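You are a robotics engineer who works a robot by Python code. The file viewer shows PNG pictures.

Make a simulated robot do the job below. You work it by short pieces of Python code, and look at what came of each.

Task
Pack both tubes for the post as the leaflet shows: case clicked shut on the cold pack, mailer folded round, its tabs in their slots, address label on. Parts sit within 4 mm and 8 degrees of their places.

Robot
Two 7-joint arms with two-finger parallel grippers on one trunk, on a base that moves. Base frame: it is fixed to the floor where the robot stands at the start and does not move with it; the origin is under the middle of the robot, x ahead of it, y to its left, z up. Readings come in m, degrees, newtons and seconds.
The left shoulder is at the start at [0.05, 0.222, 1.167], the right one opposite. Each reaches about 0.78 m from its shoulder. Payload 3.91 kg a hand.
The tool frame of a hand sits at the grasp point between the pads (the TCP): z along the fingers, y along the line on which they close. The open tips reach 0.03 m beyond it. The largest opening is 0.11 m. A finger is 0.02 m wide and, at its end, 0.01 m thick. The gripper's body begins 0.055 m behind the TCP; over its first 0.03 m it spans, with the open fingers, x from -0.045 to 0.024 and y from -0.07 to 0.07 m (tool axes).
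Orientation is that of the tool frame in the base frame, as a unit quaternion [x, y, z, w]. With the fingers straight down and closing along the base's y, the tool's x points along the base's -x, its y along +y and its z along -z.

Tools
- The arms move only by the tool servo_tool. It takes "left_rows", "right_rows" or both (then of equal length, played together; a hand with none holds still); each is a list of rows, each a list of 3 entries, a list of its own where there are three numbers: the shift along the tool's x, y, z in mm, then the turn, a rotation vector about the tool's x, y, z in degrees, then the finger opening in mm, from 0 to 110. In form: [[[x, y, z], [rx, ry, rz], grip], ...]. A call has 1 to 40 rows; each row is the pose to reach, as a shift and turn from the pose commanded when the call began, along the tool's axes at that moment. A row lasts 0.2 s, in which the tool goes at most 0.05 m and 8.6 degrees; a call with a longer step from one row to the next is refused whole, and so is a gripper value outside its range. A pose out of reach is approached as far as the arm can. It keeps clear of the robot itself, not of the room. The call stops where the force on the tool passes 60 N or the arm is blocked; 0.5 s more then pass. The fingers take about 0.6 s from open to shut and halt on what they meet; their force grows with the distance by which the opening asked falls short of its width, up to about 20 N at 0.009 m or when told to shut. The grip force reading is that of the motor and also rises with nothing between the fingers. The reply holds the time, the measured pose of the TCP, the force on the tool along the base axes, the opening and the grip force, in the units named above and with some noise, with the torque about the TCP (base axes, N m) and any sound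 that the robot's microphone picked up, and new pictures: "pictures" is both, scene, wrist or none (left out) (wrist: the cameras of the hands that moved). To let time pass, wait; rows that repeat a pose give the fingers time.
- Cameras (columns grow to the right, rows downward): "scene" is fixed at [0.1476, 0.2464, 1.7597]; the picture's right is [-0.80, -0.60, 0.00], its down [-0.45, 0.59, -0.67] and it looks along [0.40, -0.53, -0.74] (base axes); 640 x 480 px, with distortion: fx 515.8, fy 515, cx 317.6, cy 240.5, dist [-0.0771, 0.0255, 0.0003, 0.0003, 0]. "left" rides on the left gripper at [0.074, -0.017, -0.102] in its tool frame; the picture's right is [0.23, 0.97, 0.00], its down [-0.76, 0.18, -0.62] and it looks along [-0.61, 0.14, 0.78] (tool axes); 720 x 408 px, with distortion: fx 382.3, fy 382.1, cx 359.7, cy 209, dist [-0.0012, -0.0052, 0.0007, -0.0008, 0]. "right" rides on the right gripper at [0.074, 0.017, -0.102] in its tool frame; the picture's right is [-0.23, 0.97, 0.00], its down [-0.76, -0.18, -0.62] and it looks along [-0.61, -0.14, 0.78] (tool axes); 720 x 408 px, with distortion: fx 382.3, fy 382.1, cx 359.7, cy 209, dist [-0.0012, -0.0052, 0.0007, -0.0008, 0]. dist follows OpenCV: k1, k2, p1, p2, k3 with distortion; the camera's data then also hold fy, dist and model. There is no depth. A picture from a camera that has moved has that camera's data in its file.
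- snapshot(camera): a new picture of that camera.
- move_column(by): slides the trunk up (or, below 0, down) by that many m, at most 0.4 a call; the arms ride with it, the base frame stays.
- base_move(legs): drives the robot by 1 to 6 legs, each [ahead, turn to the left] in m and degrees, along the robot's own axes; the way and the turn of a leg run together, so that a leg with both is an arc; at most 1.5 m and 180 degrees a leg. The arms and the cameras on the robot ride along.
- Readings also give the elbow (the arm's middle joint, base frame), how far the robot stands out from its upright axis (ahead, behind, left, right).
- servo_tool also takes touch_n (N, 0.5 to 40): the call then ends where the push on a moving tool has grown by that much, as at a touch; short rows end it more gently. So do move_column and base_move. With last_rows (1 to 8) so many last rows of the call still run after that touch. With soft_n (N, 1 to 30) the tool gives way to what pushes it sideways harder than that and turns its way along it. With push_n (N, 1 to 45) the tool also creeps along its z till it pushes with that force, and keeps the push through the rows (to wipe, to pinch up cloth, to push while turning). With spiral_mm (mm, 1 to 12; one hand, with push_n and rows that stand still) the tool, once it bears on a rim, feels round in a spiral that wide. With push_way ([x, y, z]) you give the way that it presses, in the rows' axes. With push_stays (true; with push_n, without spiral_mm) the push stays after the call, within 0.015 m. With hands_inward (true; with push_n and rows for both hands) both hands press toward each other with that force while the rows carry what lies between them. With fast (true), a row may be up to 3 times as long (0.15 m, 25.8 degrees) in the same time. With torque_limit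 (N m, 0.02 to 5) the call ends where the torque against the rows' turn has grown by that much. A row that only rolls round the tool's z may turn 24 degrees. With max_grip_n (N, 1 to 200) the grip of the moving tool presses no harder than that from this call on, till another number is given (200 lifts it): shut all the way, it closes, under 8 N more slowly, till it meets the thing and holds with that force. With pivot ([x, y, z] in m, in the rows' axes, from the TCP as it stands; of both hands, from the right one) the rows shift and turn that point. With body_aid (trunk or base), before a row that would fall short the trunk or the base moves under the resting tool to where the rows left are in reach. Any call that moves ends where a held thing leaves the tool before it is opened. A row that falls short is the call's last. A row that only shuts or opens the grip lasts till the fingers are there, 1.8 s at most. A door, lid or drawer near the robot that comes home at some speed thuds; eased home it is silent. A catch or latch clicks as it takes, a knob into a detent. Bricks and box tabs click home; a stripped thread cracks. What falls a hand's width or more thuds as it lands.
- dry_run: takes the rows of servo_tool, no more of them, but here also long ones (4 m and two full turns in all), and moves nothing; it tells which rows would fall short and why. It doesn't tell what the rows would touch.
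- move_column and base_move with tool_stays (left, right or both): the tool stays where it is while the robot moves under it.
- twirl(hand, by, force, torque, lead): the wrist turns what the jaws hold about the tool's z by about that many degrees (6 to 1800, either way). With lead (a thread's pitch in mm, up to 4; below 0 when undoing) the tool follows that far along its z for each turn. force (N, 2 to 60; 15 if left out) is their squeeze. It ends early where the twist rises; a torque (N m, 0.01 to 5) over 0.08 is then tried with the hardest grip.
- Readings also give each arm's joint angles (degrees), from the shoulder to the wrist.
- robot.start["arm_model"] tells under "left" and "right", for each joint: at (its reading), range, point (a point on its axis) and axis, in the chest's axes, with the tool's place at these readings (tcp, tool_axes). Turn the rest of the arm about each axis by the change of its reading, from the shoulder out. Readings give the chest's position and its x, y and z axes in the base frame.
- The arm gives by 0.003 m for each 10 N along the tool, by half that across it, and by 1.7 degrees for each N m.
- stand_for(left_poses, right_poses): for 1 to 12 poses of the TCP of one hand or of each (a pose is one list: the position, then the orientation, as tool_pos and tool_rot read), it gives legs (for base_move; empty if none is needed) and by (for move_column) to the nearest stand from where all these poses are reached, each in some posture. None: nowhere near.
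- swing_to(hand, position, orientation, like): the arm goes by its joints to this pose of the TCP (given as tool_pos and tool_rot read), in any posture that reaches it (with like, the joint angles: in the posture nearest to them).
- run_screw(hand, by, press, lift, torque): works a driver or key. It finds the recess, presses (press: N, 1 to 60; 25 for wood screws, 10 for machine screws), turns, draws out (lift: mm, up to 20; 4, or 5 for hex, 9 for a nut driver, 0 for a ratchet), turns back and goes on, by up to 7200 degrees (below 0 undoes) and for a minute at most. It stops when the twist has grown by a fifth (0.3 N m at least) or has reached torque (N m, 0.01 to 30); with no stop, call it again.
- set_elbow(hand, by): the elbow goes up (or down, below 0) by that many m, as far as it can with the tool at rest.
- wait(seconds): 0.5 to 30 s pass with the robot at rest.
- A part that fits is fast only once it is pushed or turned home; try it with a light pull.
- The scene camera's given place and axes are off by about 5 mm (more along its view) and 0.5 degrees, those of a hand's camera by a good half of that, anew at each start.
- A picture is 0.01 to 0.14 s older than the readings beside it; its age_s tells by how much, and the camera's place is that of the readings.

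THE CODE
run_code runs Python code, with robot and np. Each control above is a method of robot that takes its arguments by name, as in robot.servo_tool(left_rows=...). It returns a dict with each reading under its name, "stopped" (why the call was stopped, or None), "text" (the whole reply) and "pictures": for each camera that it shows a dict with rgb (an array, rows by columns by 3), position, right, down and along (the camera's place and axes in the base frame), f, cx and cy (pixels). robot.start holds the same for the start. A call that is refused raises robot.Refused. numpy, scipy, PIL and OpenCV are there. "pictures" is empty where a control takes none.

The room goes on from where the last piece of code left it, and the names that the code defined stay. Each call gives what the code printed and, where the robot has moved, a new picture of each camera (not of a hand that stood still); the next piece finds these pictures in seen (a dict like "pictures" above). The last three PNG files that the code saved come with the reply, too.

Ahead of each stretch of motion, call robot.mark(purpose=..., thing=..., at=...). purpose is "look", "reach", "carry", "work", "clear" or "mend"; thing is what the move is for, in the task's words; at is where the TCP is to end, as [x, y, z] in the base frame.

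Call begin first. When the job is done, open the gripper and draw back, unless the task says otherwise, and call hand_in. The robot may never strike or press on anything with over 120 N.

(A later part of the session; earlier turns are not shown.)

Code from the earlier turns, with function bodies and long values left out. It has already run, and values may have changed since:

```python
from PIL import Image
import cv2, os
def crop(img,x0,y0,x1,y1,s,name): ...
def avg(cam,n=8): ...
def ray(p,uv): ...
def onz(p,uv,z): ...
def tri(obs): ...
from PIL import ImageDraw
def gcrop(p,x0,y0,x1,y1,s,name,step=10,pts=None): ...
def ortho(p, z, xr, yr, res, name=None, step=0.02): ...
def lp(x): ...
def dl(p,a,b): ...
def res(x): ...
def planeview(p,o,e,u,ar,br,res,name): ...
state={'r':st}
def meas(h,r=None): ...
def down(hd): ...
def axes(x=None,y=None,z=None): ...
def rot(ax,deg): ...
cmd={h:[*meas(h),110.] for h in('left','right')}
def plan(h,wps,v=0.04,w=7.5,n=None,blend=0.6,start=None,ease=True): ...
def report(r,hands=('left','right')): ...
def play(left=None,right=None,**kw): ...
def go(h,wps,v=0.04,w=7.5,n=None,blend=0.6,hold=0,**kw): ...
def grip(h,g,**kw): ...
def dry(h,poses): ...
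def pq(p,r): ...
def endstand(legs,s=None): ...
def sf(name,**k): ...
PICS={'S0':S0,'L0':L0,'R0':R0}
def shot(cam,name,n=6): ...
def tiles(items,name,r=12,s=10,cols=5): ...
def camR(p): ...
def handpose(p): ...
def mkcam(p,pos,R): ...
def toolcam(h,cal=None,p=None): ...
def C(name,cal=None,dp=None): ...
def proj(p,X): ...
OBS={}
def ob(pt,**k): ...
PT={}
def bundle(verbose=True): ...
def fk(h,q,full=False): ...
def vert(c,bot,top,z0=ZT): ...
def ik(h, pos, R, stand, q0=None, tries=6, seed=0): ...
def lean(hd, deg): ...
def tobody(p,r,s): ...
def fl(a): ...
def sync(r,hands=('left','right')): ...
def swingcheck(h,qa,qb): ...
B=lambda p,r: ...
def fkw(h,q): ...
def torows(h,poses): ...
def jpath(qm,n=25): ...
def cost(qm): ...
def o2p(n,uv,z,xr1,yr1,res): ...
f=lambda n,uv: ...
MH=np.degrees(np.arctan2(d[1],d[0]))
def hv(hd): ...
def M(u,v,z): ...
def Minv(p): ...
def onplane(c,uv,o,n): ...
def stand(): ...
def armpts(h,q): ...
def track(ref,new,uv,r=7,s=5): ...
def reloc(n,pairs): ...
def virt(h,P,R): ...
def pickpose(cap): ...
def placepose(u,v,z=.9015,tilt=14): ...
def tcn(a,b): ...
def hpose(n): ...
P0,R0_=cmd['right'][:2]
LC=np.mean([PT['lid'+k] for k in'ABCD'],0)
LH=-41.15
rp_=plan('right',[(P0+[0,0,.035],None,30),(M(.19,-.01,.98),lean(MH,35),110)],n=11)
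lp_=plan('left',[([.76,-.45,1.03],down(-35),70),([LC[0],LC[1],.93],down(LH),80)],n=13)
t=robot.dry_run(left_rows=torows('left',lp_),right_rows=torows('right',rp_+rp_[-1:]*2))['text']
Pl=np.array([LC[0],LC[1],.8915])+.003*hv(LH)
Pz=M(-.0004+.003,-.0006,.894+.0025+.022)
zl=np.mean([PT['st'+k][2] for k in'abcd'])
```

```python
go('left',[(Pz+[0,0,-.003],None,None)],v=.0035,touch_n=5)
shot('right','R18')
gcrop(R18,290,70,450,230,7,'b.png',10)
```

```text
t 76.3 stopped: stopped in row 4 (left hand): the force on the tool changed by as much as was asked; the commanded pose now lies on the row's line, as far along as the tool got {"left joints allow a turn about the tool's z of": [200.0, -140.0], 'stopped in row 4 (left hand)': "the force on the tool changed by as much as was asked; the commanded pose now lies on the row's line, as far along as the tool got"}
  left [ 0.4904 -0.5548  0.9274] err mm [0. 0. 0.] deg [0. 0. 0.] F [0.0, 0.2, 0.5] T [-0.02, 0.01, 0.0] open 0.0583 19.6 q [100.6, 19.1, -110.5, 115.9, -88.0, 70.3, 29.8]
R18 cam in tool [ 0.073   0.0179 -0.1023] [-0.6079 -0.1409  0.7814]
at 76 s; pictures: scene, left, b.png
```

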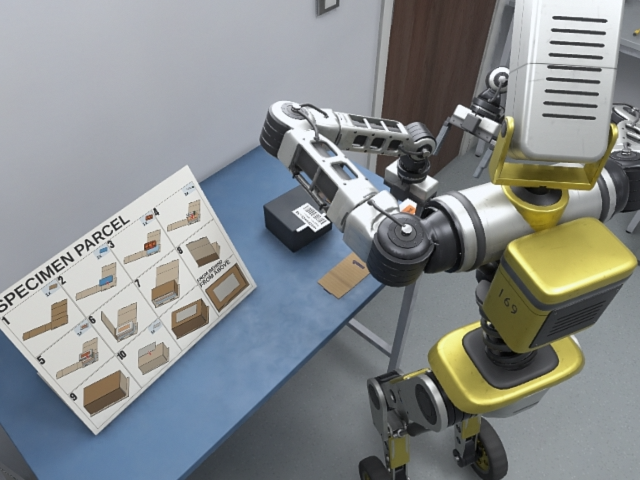

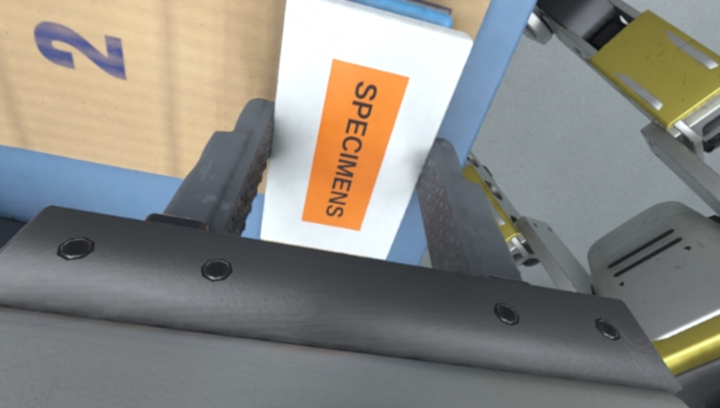

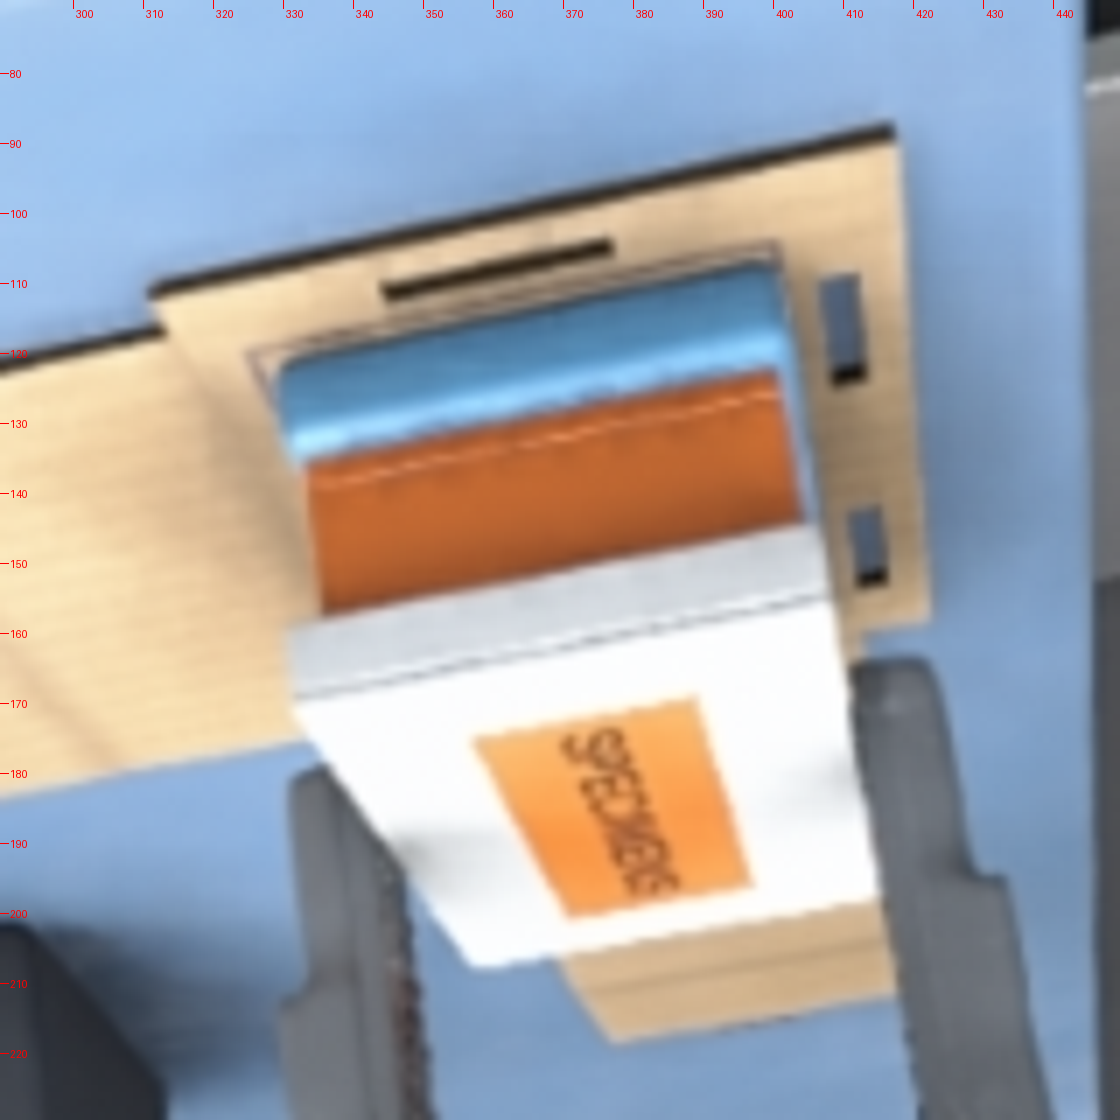

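```python
shot('left','L22')
def relocR(n,keys=('oFR','oNR','bFR','bNR','bNL')): reloc(n,[(PT[k],track('R17',n,OBS[k]['R17'],r=4,s=3)[0]) for k in keys])
relocR('R18')
def trackto(ref,new,uv,guess,r=6,s=4):
    g=lambda n:PICS[n]['rgb'][:,:,2].copy()
    a=cv2.resize(cv2.getRectSubPix(g(ref),(2*r+1,2*r+1),tuple(map(float,uv))),None,fx=8,fy=8,interpolation=cv2.INTER_CUBIC)
    b=cv2.resize(cv2.getRectSubPix(g(new),(2*(r+s)+1,)*2,tuple(map(float,guess))),None,fx=8,fy=8,interpolation=cv2.INTER_CUBIC)
    _,m,_,l=cv2.minMaxLoc(cv2.matchTemplate(b,a,cv2.TM_CCOEFF_NORMED));return np.array(guess)+np.array(l)/8-s
uv=[trackto('R17','R18',OBS['st'+k]['R17'],np.array(OBS['st'+k]['R17'])+[-2,-6]) for k in'abcd'];print(uv)
for k,q in zip('abcd',uv):print(Minv(onplane(C('R18'),[q],PT['st'+k],hv(MH)))[0]-Minv(PT['st'+k]))
print(Minv(onplane(C('R18'),[(330.2,159),(406.7,144.3)],M(.05,0,0),hv(MH))))
tiles([(L21,(447,12)),(L22,(451,17))],'a.png',r=30,s=8,cols=2)
print(Minv(handpose(L22)[0]),Minv(L22['hp2'][0]),Minv(L21['hp2'][0]))
```

```text
L22 cam in tool [ 0.0723 -0.0172 -0.1014] [-0.6076  0.1413  0.7816]
reloc R18 [ 0.1 -0.3  0.   1.1  0.8 -0.1] 0.7
[array([357.1 , 174.95]), array([388.8 , 168.95]), array([397.175, 196.225]), array([371.125, 201.1  ])]
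[-0.      0.0008 -0.006 ]
[-0.      0.0011 -0.006 ]
[ 0.      0.0013 -0.0058]
[-0.      0.0006 -0.0057]
[[ 0.05    0.0293  0.895 ]
 [ 0.05   -0.0297  0.8952]]
[0.0022 0.0002 0.927 ] [0.0011 0.0002 0.9267] [ 0.0006 -0.0011  0.9317]
at 76 s; pictures: a.png
```

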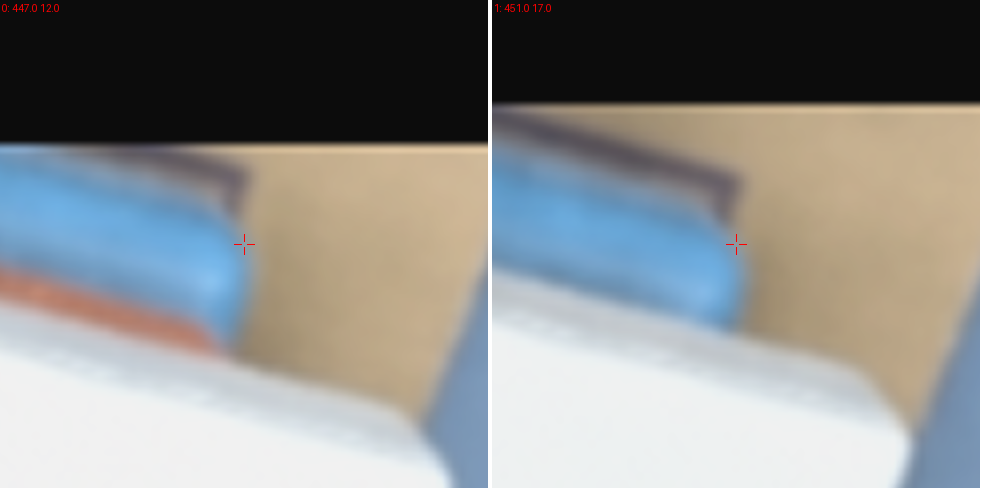

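```python
P0,R0_=cmd['left'][:2];P1=P0-.0011*hv(MH+90)-.0005*hv(MH)
play(left=[(P1+[0,0,.0003],R0_,40),(P1,R0_,40)]+[(P1-[0,0,z],R0_,40) for z in(.001,.0025,.004,.006,.008,.01,.012)],touch_n=6)
shot('right','R19');shot('left','L23');relocR('R19')
gcrop(R19,290,70,450,230,7,'b.png',10)
print(Minv(L23['hp2'][0]) if handpose(L23) else 0)
```

```text
t 78.1 stopped: stopped in row 6 (left hand): the force on the tool changed by as much as was asked; the commanded pose now lies on the row's line, as far along as the tool got {"left joints allow a turn about the tool's z of": [200.0, -140.0], 'stopped in row 6 (left hand)': "the force on the tool changed by as much as was asked; the commanded pose now lies on the row's line, as far along as the tool got"}
  left [ 0.489  -0.5542  0.925 ] err mm [0. 0. 0.] deg [0. 0. 0.] F [1.3, 0.4, 1.4] T [0.01, -0.02, -0.02] open 0.0583 20.2 q [100.7, 18.8, -110.5, 116.2, -88.2, 70.5, 30.4]
R19 cam in tool [ 0.0727  0.0179 -0.1025] [-0.6053 -0.1408  0.7834]
L23 cam in tool [ 0.0729 -0.0169 -0.1051] [-0.6066  0.1414  0.7823]
reloc R19 [ 0.1 -0.4 -0.2  0.6  1.1 -0.3] 0.7
[ 0.0014 -0.0016  0.9278]
at 78 s; pictures: scene, b.png
```

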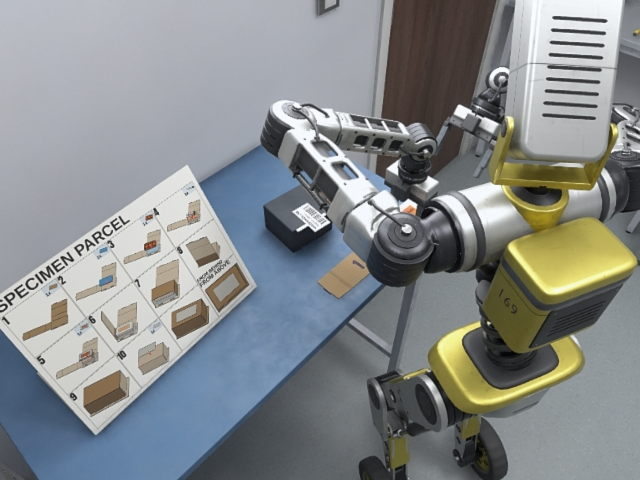

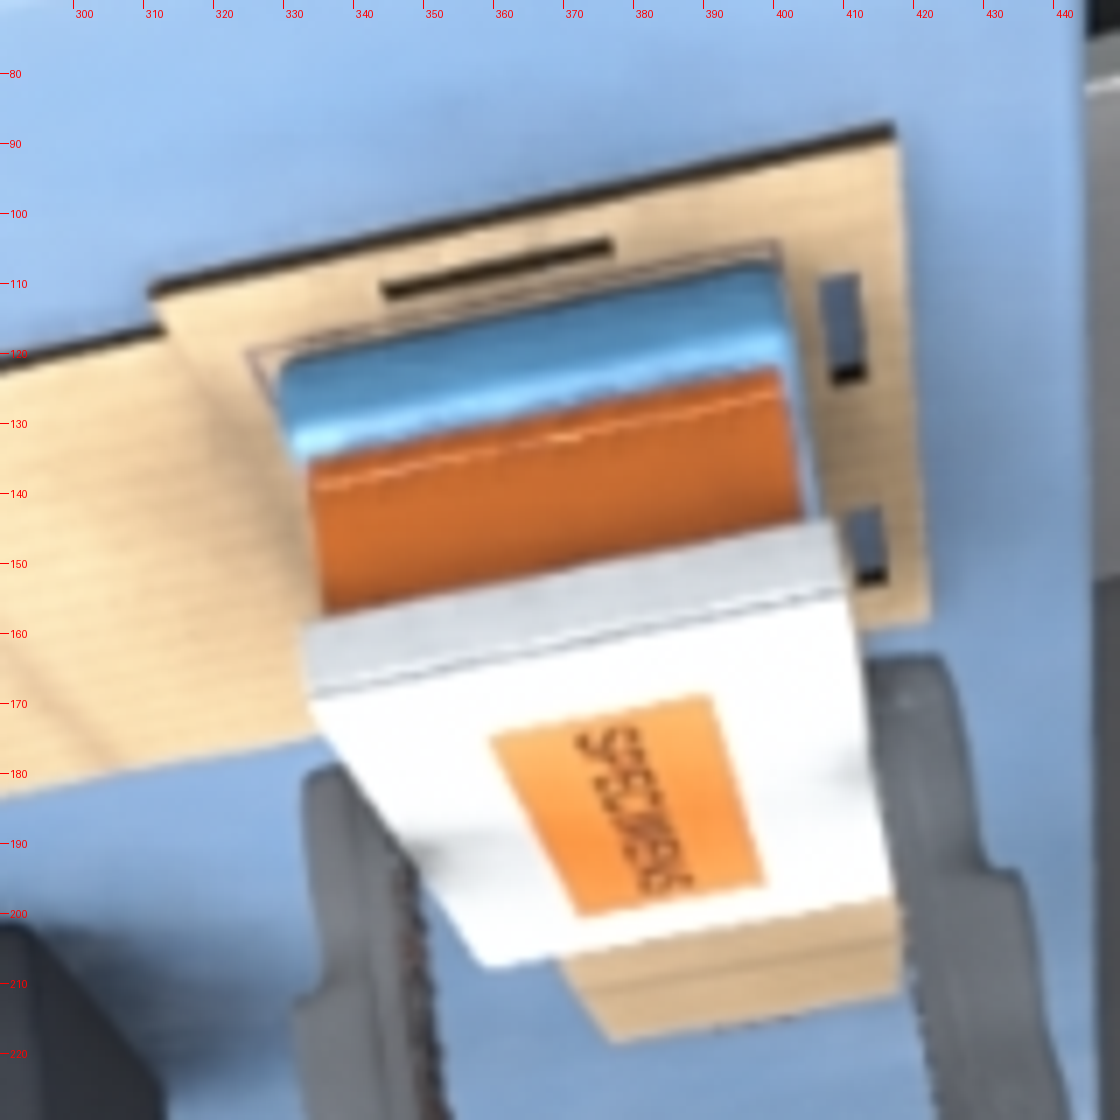

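```python
tiles([(L21,(447,3.3)),(L22,(450.8,10.3)),(L23,(447,10))],'a.png',r=24,s=8,cols=3)
q=track('L22','L23',(449,12),r=6,s=7)[0]+[1.8,-1.7];print(q)
for n,uv,dz in(('L21',(447,3.3),0),('L22',(450.8,10.3),-.006),('L23',q,-.0062)):
    c=dict(C('L21'));c['position']=c['position']+[0,0,dz];print(n,'hand shift',(Minv(PT['oNR'])-Minv(onz(c,[uv],.8618)[0]))*1000)
print(Minv(onz(C('R14'),[(365,252),(458,237),(319.7,102),(444,74.5)],.8948)))
print(Minv(onz(C('L17'),[(420,125.3),(509.3,120.3)],.8948)))
P,R=handpose(L8);X=onz(C('L8'),[(380.7,37.5),(549.3,81.5),(325.3,235.3)],.8803);print(np.linalg.norm(X[0]-X[1]),np.linalg.norm(X[0]-X[2]))
```

```text
[447.8     8.175]
L21 hand shift [0.0955 0.1001 0.0429]
L22 hand shift [1.3602 1.0449 0.0429]
L23 hand shift [ 0.897  -0.4755  0.0429]
[[-0.0466  0.0268  0.8948]
 [-0.047  -0.0269  0.8948]
 [ 0.047   0.0264  0.8948]
 [ 0.0469 -0.0274  0.8948]]
[[-0.0491  0.0273  0.8948]
 [ 0.0468  0.0268  0.8948]]
0.05391204280336162 0.09619232933505828
at 78 s; pictures: a.png
```

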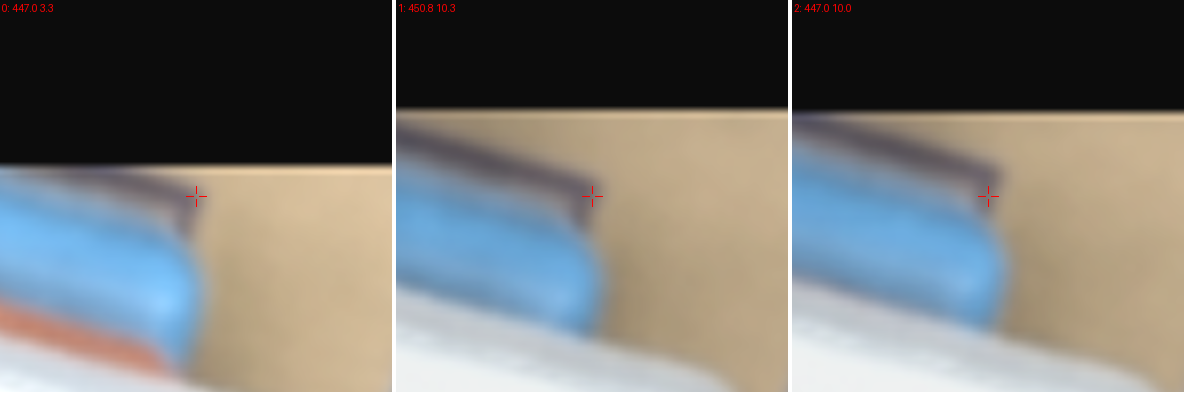

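```python
P0,R0_=cmd['left'][:2];P1=P0+.0002*hv(MH+90)-.0013*hv(MH)
play(left=[((P0+P1)/2+[0,0,.0006],R0_,40),(P1+[0,0,.0006],R0_,40),(P1,R0_,40)]+[(P1-[0,0,z],R0_,40) for z in(.001,.0025,.004,.006,.008,.01,.012)],touch_n=8)
shot('right','R20');shot('left','L24');relocR('R20')
gcrop(R20,290,70,450,230,7,'b.png',10)
print(Minv(L24['hp2'][0]) if handpose(L24) else 0)
```

```text
t 80.1 stopped: stopped in row 8 (left hand): the force on the tool changed by as much as was asked; the commanded pose now lies on the row's line, as far along as the tool got {"left joints allow a turn about the tool's z of": [200.0, -140.0], 'stopped in row 8 (left hand)': "the force on the tool changed by as much as was asked; the commanded pose now lies on the row's line, as far along as the tool got"}
  left [ 0.4887 -0.5515  0.9256] err mm [0. 0. 0.] deg [0. 0. 0.] F [-0.2, 0.4, 1.7] T [0.0, -0.06, 0.0] open 0.0583 20.1 q [100.7, 19.0, -110.6, 116.6, -88.8, 70.6, 30.9]
R20 cam in tool [ 0.0726  0.0178 -0.1026] [-0.6052 -0.1408  0.7835]
L24 cam in tool [ 0.0742 -0.0171 -0.1031] [-0.6062  0.1411  0.7827]
reloc R20 [ 0.1 -0.4 -0.1  0.5  0.7  0.1] 0.6
[ 0.0001 -0.0019  0.9264]
at 80 s; pictures: scene, b.png
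```

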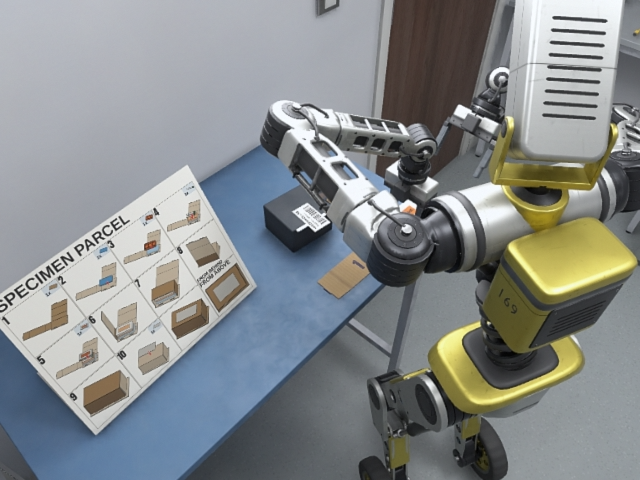

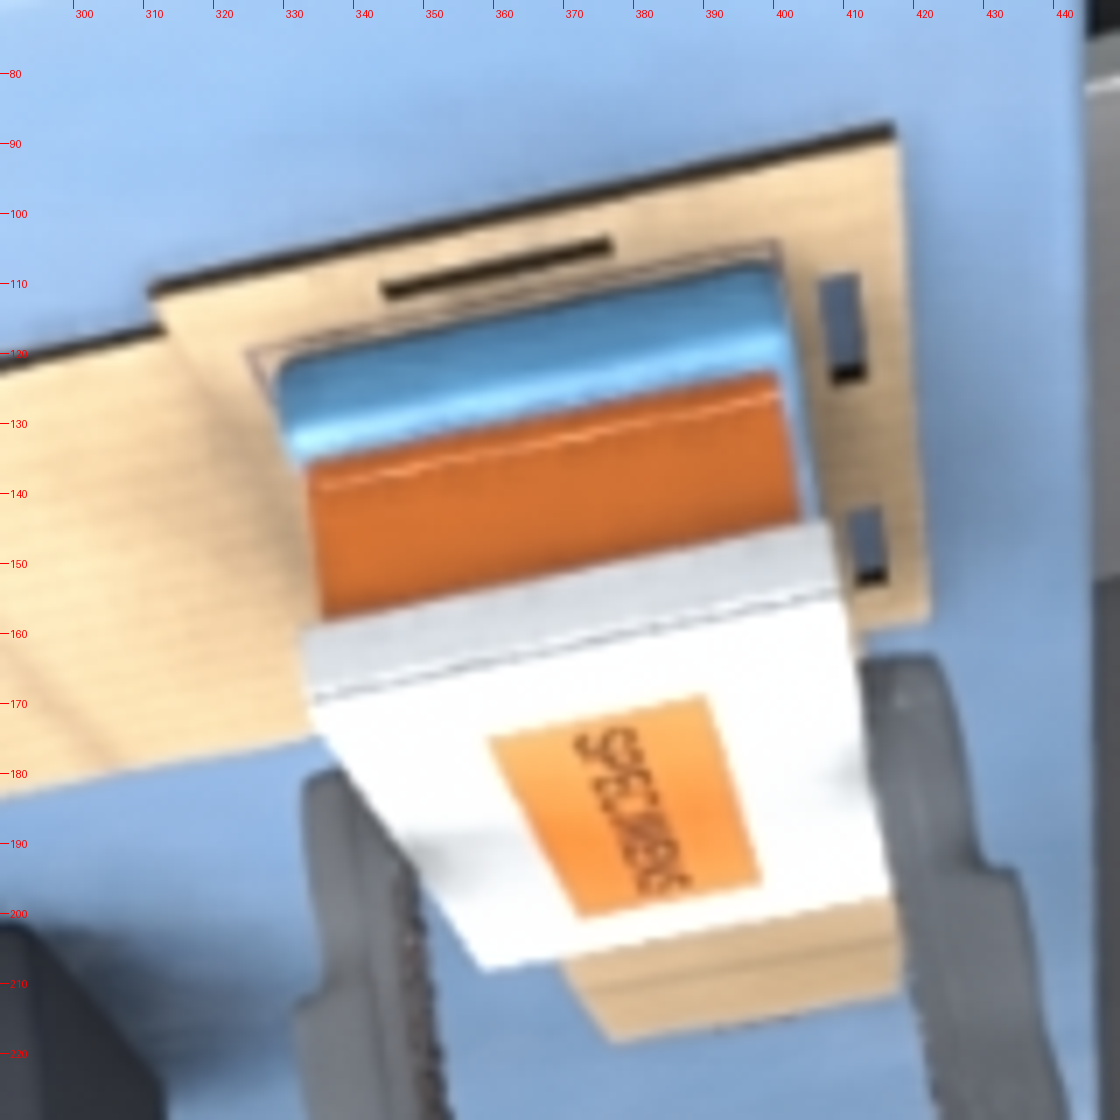

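```python
print('R15 far',Minv(onz(C('R15'),[(312.5,126),(363.5,282.5)],.8948)),'near',Minv(onz(C('R15'),[(452.5,97),(466.5,267)],.8948)))
def mview(n,z,ur,vr,res,name,step=.01):
    im=planeview(C(n),M(0,0,z),hv(MH),hv(MH+90),ur,vr,res,name);I=Image.fromarray(im);d=ImageDraw.Draw(I)
    for u in np.arange(np.ceil(ur[0]/step)*step,ur[1],step):
        X=(u-ur[0])/res;d.line([X,0,X,8],fill='red');d.text((X-8,10),'%.0f'%(u*1000),fill='red')
    for v in np.arange(np.ceil(vr[0]/step)*step,vr[1],step):
        Y=(vr[1]-v)/res;d.line([0,Y,8,Y],fill='red');d.text((10,Y-5),'%.0f'%(v*1000),fill='red')
    I.save(name);return I
I=mview('R15',.8948,(-.06,.06),(-.04,.04),.0001,'a.png');d=ImageDraw.Draw(I)
for v in(.0255,-.028):d.line([0,(.04-v)/.0001,1200,(.04-v)/.0001],fill='blue')
I.save('a.png')
q=track('L22','L24',(449,12),r=6,s=7)[0]+[1.8,-1.7]
c=dict(C('L21'));c['position']=c['position']+[0,0,-.0064];sh=(Minv(PT['oNR'])-Minv(onz(c,[q],.8618)[0]));print('hand shift',sh*1000)
uv=[trackto('R17','R20',OBS['st'+k]['R17'],np.array(OBS['st'+k]['R17'])+[-1,-6]) for k in'abcd']
for k,q in zip('abcd',uv):print(Minv(onplane(C('R20'),[q],PT['st'+k]+sh[0]*hv(MH),hv(MH)))[0])
```

```text
R15 far [[ 0.0472  0.0255  0.8948]
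 [-0.0462  0.026   0.8948]] near [[ 0.0469 -0.0282  0.8948]
 [-0.0466 -0.0285  0.8948]]
hand shift [-0.6732  0.4544  0.0429]
[0.0339 0.0109 0.9058]
[ 0.0339 -0.0142  0.9055]
[-0.0364 -0.0147  0.9054]
[-0.0363  0.0106  0.9058]
at 80 s; pictures: a.png
```

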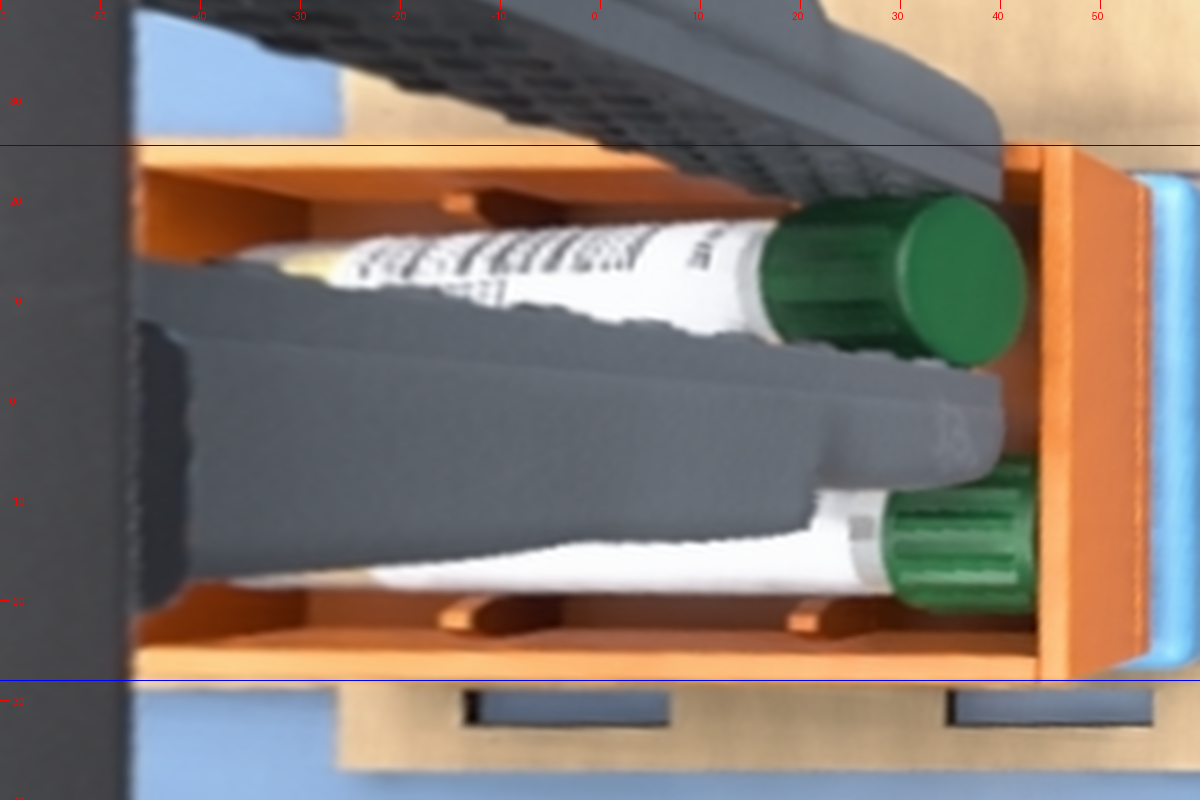

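```python
P0,R0_=cmd['left'][:2];P1=P0+.0008*hv(MH+90);R1_=rot([0,0,1],-.3)*R0_
play(left=[(P1+[0,0,.0002],R1_,40),(P1,R1_,40)]+[(P1-[0,0,z],R1_,40) for z in(.001,.0025,.004,.006,.008,.01,.012)],touch_n=10)
shot('right','R21');shot('left','L25');relocR('R21')
gcrop(R21,290,70,450,230,7,'b.png',10)
print(Minv(L25['hp2'][0]) if handpose(L25) else 0)
```

```text
t 82.6 stopped: stopped in row 9 (left hand): the force on the tool changed by as much as was asked; the commanded pose now lies on the row's line, as far along as the tool got {"left joints allow a turn about the tool's z of": [200.0, -140.0], 'stopped in row 9 (left hand)': "the force on the tool changed by as much as was asked; the commanded pose now lies on the row's line, as far along as the tool got"}
  left [ 0.4902 -0.5518  0.9198] err mm [0. 0. 0.] deg [0. 0. 0.] F [-0.4, 0.4, 2.6] T [-0.04, 0.01, 0.01] open 0.0583 19.7 q [99.7, 19.1, -110.9, 116.0, -89.2, 70.0, 29.7]
R21 cam in tool [ 0.073   0.0178 -0.1023] [-0.6079 -0.1408  0.7813]
L25 cam in tool [ 0.0751 -0.017  -0.1015] [-0.6063  0.1409  0.7826]
reloc R21 [-0.  -1.2 -0.2  6.3  1.6 -2.2] 4.1
[ 0.0012 -0.0005  0.919 ]
at 83 s; pictures: scene, left, b.png
```

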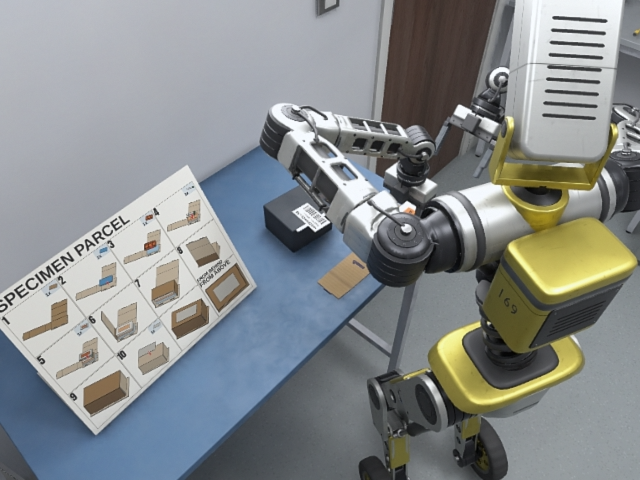

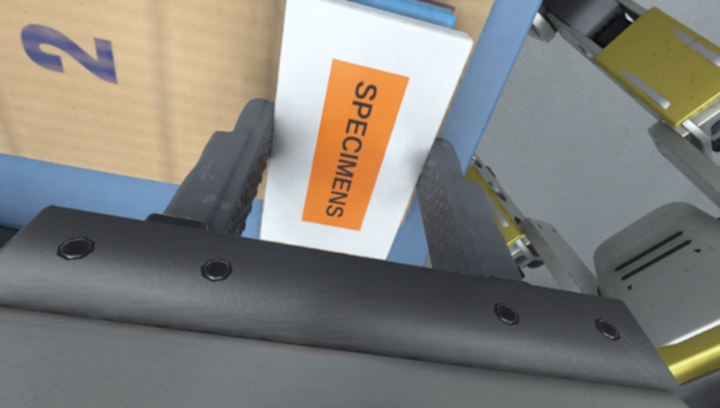

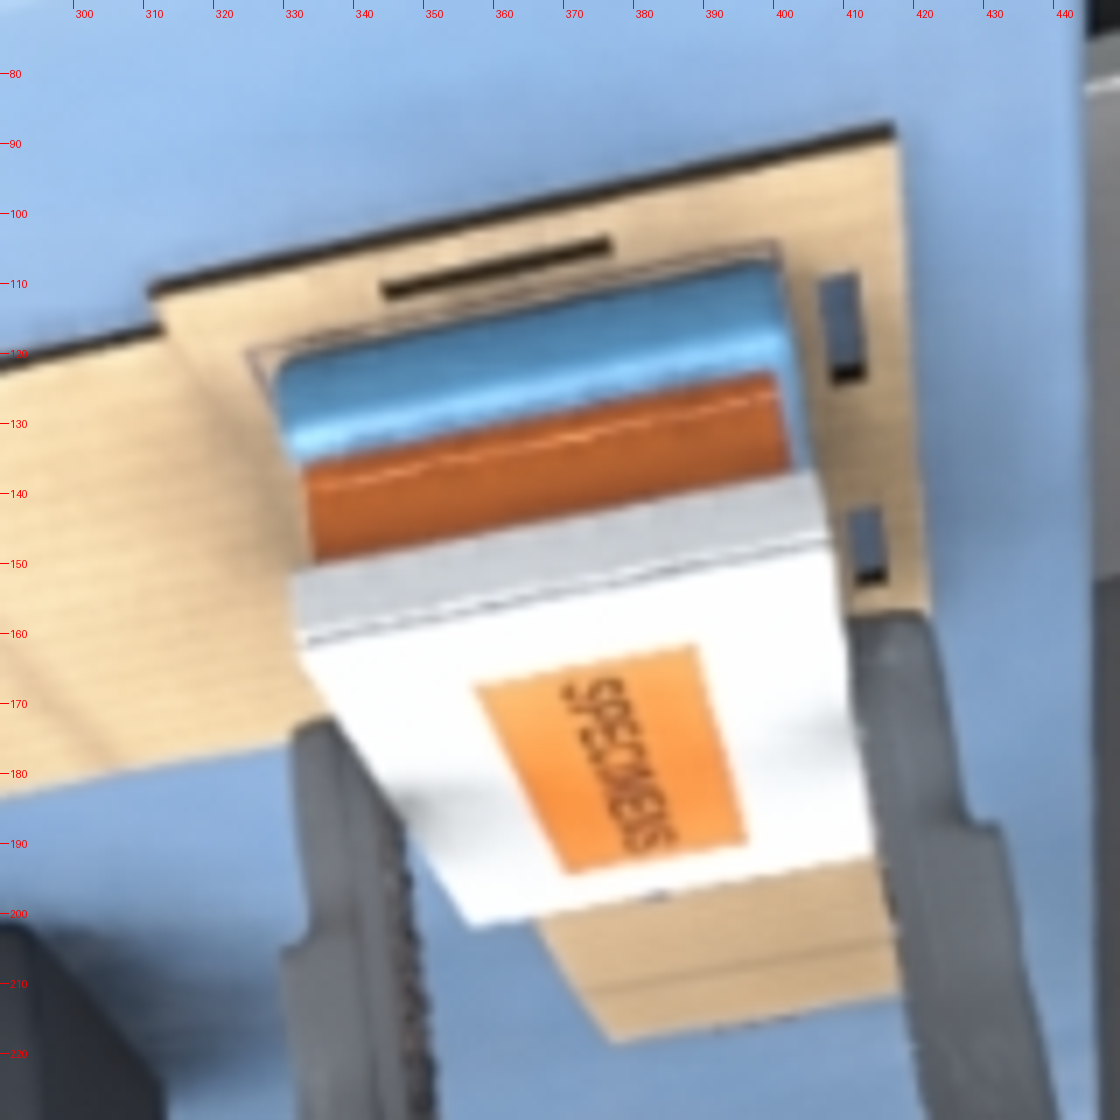

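```python
P0,R0_=cmd['left'][:2]
robot.mark(purpose='work',thing='case lid',at=fl(P0-[0,0,.0015]))
r=play(left=[(P0-[0,0,z],R0_,40) for z in(.002,.004,.006,.008,.01,.012)],touch_n=26)
print(r['text'])
shot('right','R22');shot('left','L26');relocR('R22',('oFR','oNR','bFR','bNR'))
gcrop(R22,290,70,450,230,7,'b.png',10)
```

```text
t 84.0 stopped: None {"left joints allow a turn about the tool's z of": [200.0, -140.0], 'heard': 'snap'}
  left [ 0.491  -0.5539  0.9172] err mm [ 0.8 -2.1  9.4] deg [-0.3 -0.4  0.1] F [1.6, 2.4, 26.1] T [0.06, -0.08, 0.03] open 0.0584 20.6 q [99.3, 19.1, -111.1, 116.0, -90.2, 69.8, 30.0]
t: 84.0
left_tool_pos: [0.491, -0.5539, 0.9172]
left_tool_rot: [-0.659, 0.752, -0.004, 0.0]
left_wrist_force: [1.6, 2.4, 26.1]
left_wrist_torque: [0.06, -0.08, 0.03]
left_opening: 0.0584
left_finger_force: 20.6
left_joint angles: [99.3, 19.1, -111.1, 116.0, -90.2, 69.8, 30.0]
left_elbow: [0.6397, -0.3239, 1.2052]
right_tool_pos: [0.457, -0.7388, 0.9815]
right_tool_rot: [-0.629, 0.718, 0.194, 0.227]
right_wrist_force: [0.2, -0.1, -0.2]
right_wrist_torque: [-0.01, 0.01, 0.01]
right_opening: 0.1101
right_finger_force: 0.1
right_joint angles: [66.7, 50.6, -64.9, 102.4, -71.2, 85.1, 114.0]
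right_elbow: [0.162, -0.9039, 1.0926]
left joints allow a turn about the tool's z of: [200.0, -140.0]
trunk travel left (down, up): [-0.408, 0.074]
robot x, y, heading: [0.1942, -0.401, -32.6]
stands out: [0.5, 0.293, 0.364, 0.512]
chest position: [0.1944, -0.4013, 1.1662]
chest axes: [[0.8454, -0.5342, 0.0016], [0.5342, 0.8454, -0.0002], [-0.0012, 0.001, 1.0]]
heard: snap
R22 cam in tool [ 0.0743  0.018  -0.1049] [-0.6056 -0.1406  0.7832]
L26 cam in tool [ 0.0721 -0.0151 -0.1034] [-0.6055  0.1424  0.783 ]
reloc R22 [-0.5  0.1 -0.7 -0.7  1.6  0.1] 0.6
at 84 s; pictures: scene, b.png
```

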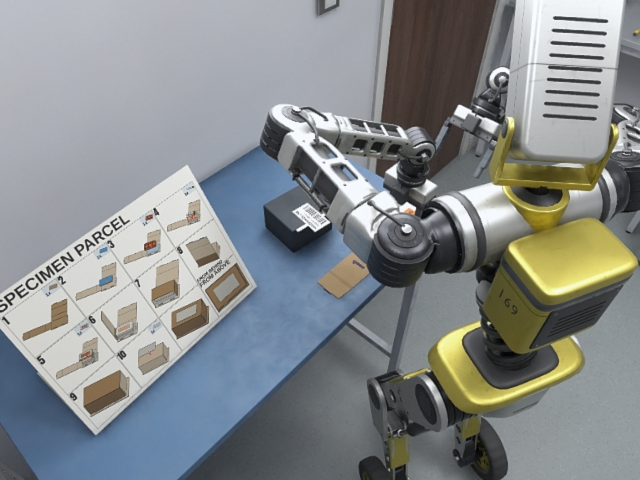

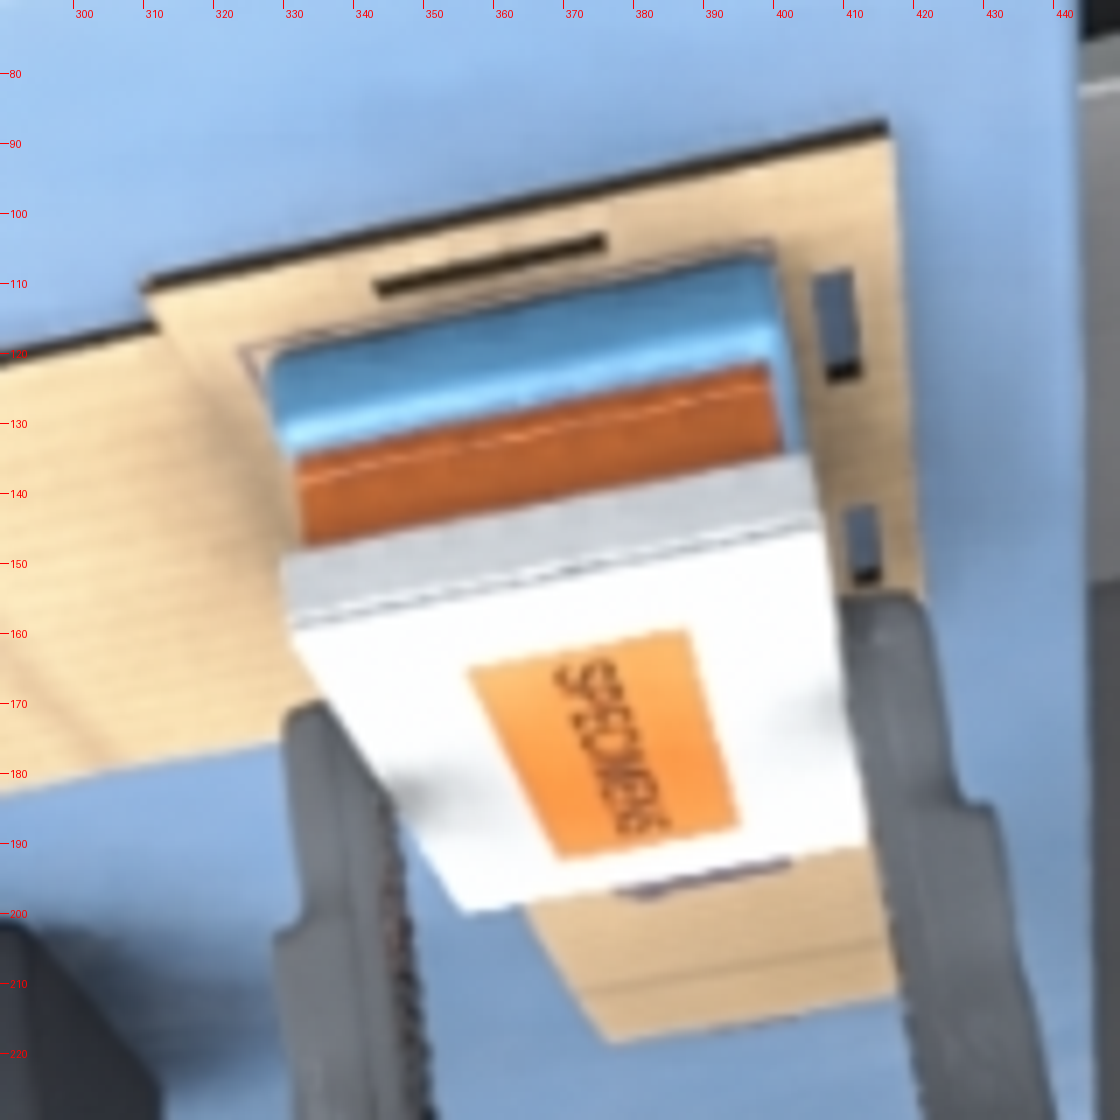

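```python
Ph=np.array([P0[0],P0[1],.9178])
robot.mark(purpose='work',thing='case lid',at=fl(Ph+[0,0,.003]))
go('left',[(Ph+[0,0,.003],None,None)],v=.006)
shot('right','R23');gcrop(R23,290,70,450,230,7,'b.png',10)
```

```text
t 85.3 stopped: None {"left joints allow a turn about the tool's z of": [200.0, -140.0]}
  left [ 0.4887 -0.5522  0.9203] err mm [-1.5 -0.4 -0.5] deg [0.1 0.1 0.1] F [-0.2, -0.3, -0.9] T [0.02, 0.03, 0.01] open 0.0581 20.0 q [99.6, 19.2, -110.7, 116.3, -89.4, 70.2, 30.0]
R23 cam in tool [ 0.0763  0.0187 -0.1025] [-0.609  -0.1405  0.7807]
at 85 s; pictures: scene, b.png
```

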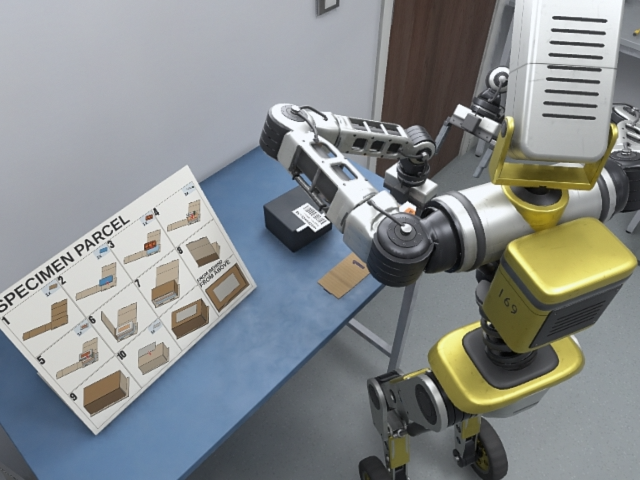

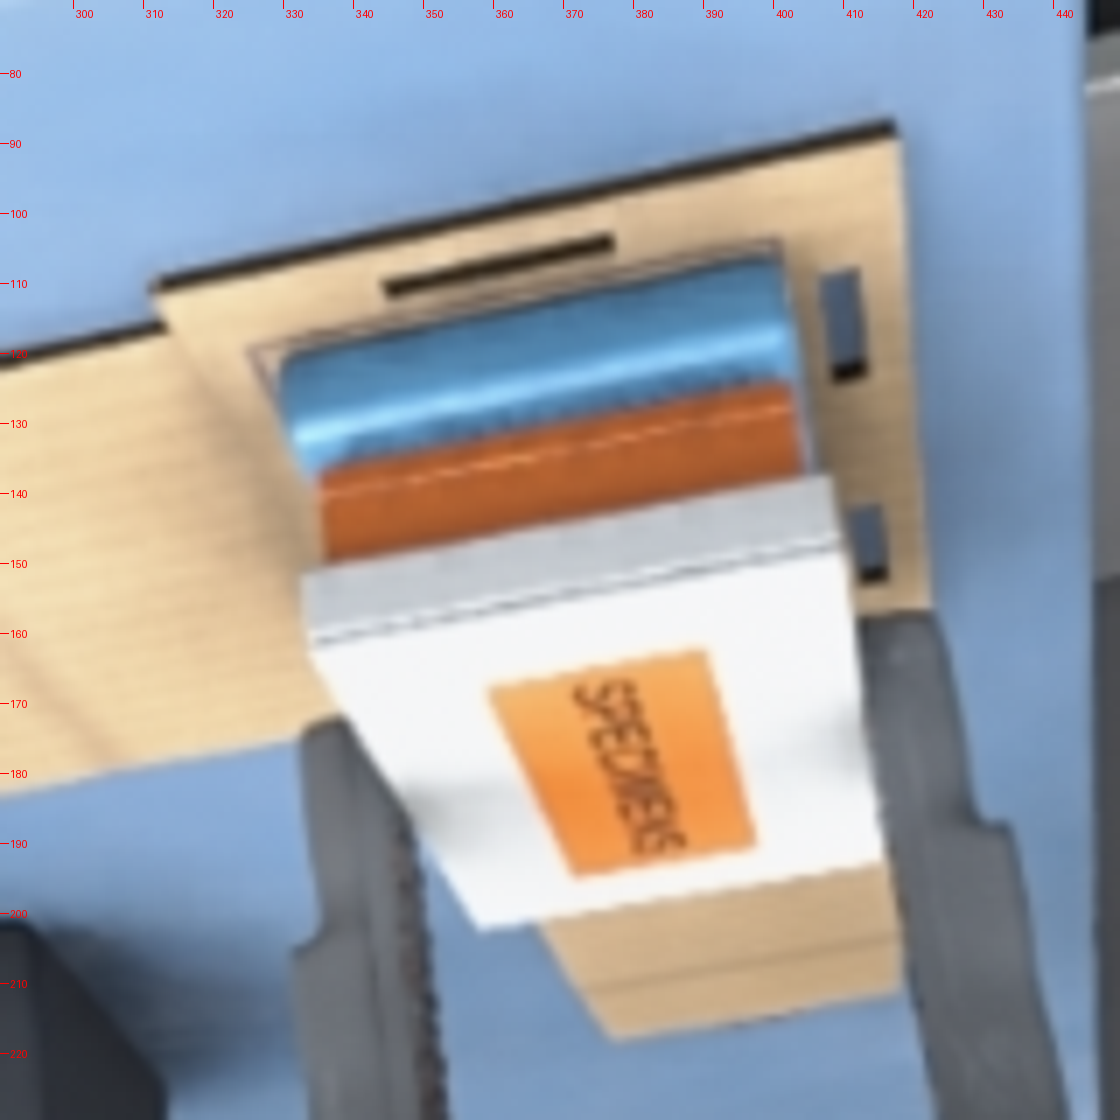

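```python
robot.mark(purpose='carry',thing='case',at=fl(Ph))
P1=Ph+.0012*hv(MH+90)
play(left=[(P1+[0,0,.002],R0_,40),(P1+[0,0,.0005],R0_,40),(P1+[0,0,-.0003],R0_,40)])
shot('right','R24');shot('left','L27');relocR('R24',('oFR','oNR','bFR','bNR'));gcrop(R24,290,70,450,230,6,'b.png',10)
q=track('L22','L27',(449,12),r=6,s=14)[0]+[1.8,-1.7]
c=dict(C('L21'));c['position']=c['position']+[0,0,-.0143];sh=(Minv(PT['oNR'])-Minv(onz(c,[q],.8618)[0]));print(q,'hand shift',sh*1000)
uv=[trackto('R17','R24',OBS['st'+k]['R17'],np.array(OBS['st'+k]['R17'])+[-3,-15]) for k in'abcd']
for k,q in zip('abcd',uv):print(Minv(onplane(C('R24'),[q],PT['st'+k]+sh[0]*hv(MH),hv(MH)))[0])
mview('R2',.862,(-.28,.08),(-.07,.22),.0003,'a.png',.02);
```

```text
t 86.0 stopped: None {"left joints allow a turn about the tool's z of": [200.0, -140.0]}
  left [ 0.4901 -0.5521  0.9178] err mm [-1.3 -0.1  0.3] deg [-0.3 -0.2  0.1] F [0.0, 0.9, 5.0] T [-0.08, -0.04, 0.0] open 0.0581 20.6 q [99.4, 19.4, -111.0, 116.2, -90.0, 69.9, 29.9]
R24 cam in tool [ 0.0763  0.0186 -0.1025] [-0.609  -0.1405  0.7807]
L27 cam in tool [ 0.0739 -0.0181 -0.1036] [-0.6077  0.1426  0.7812]
reloc R24 [ 0.1 -0.5 -0.4 -1.   0.7 -0.8] 0.6
[457.675   8.8  ] hand shift [-0.8886  1.2169  0.0429]
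[0.0337 0.0124 0.898 ]
[ 0.0337 -0.0128  0.8981]
[-0.0366 -0.0126  0.8976]
[-0.0365  0.0129  0.8978]
at 86 s; pictures: scene, b.png, a.png
```

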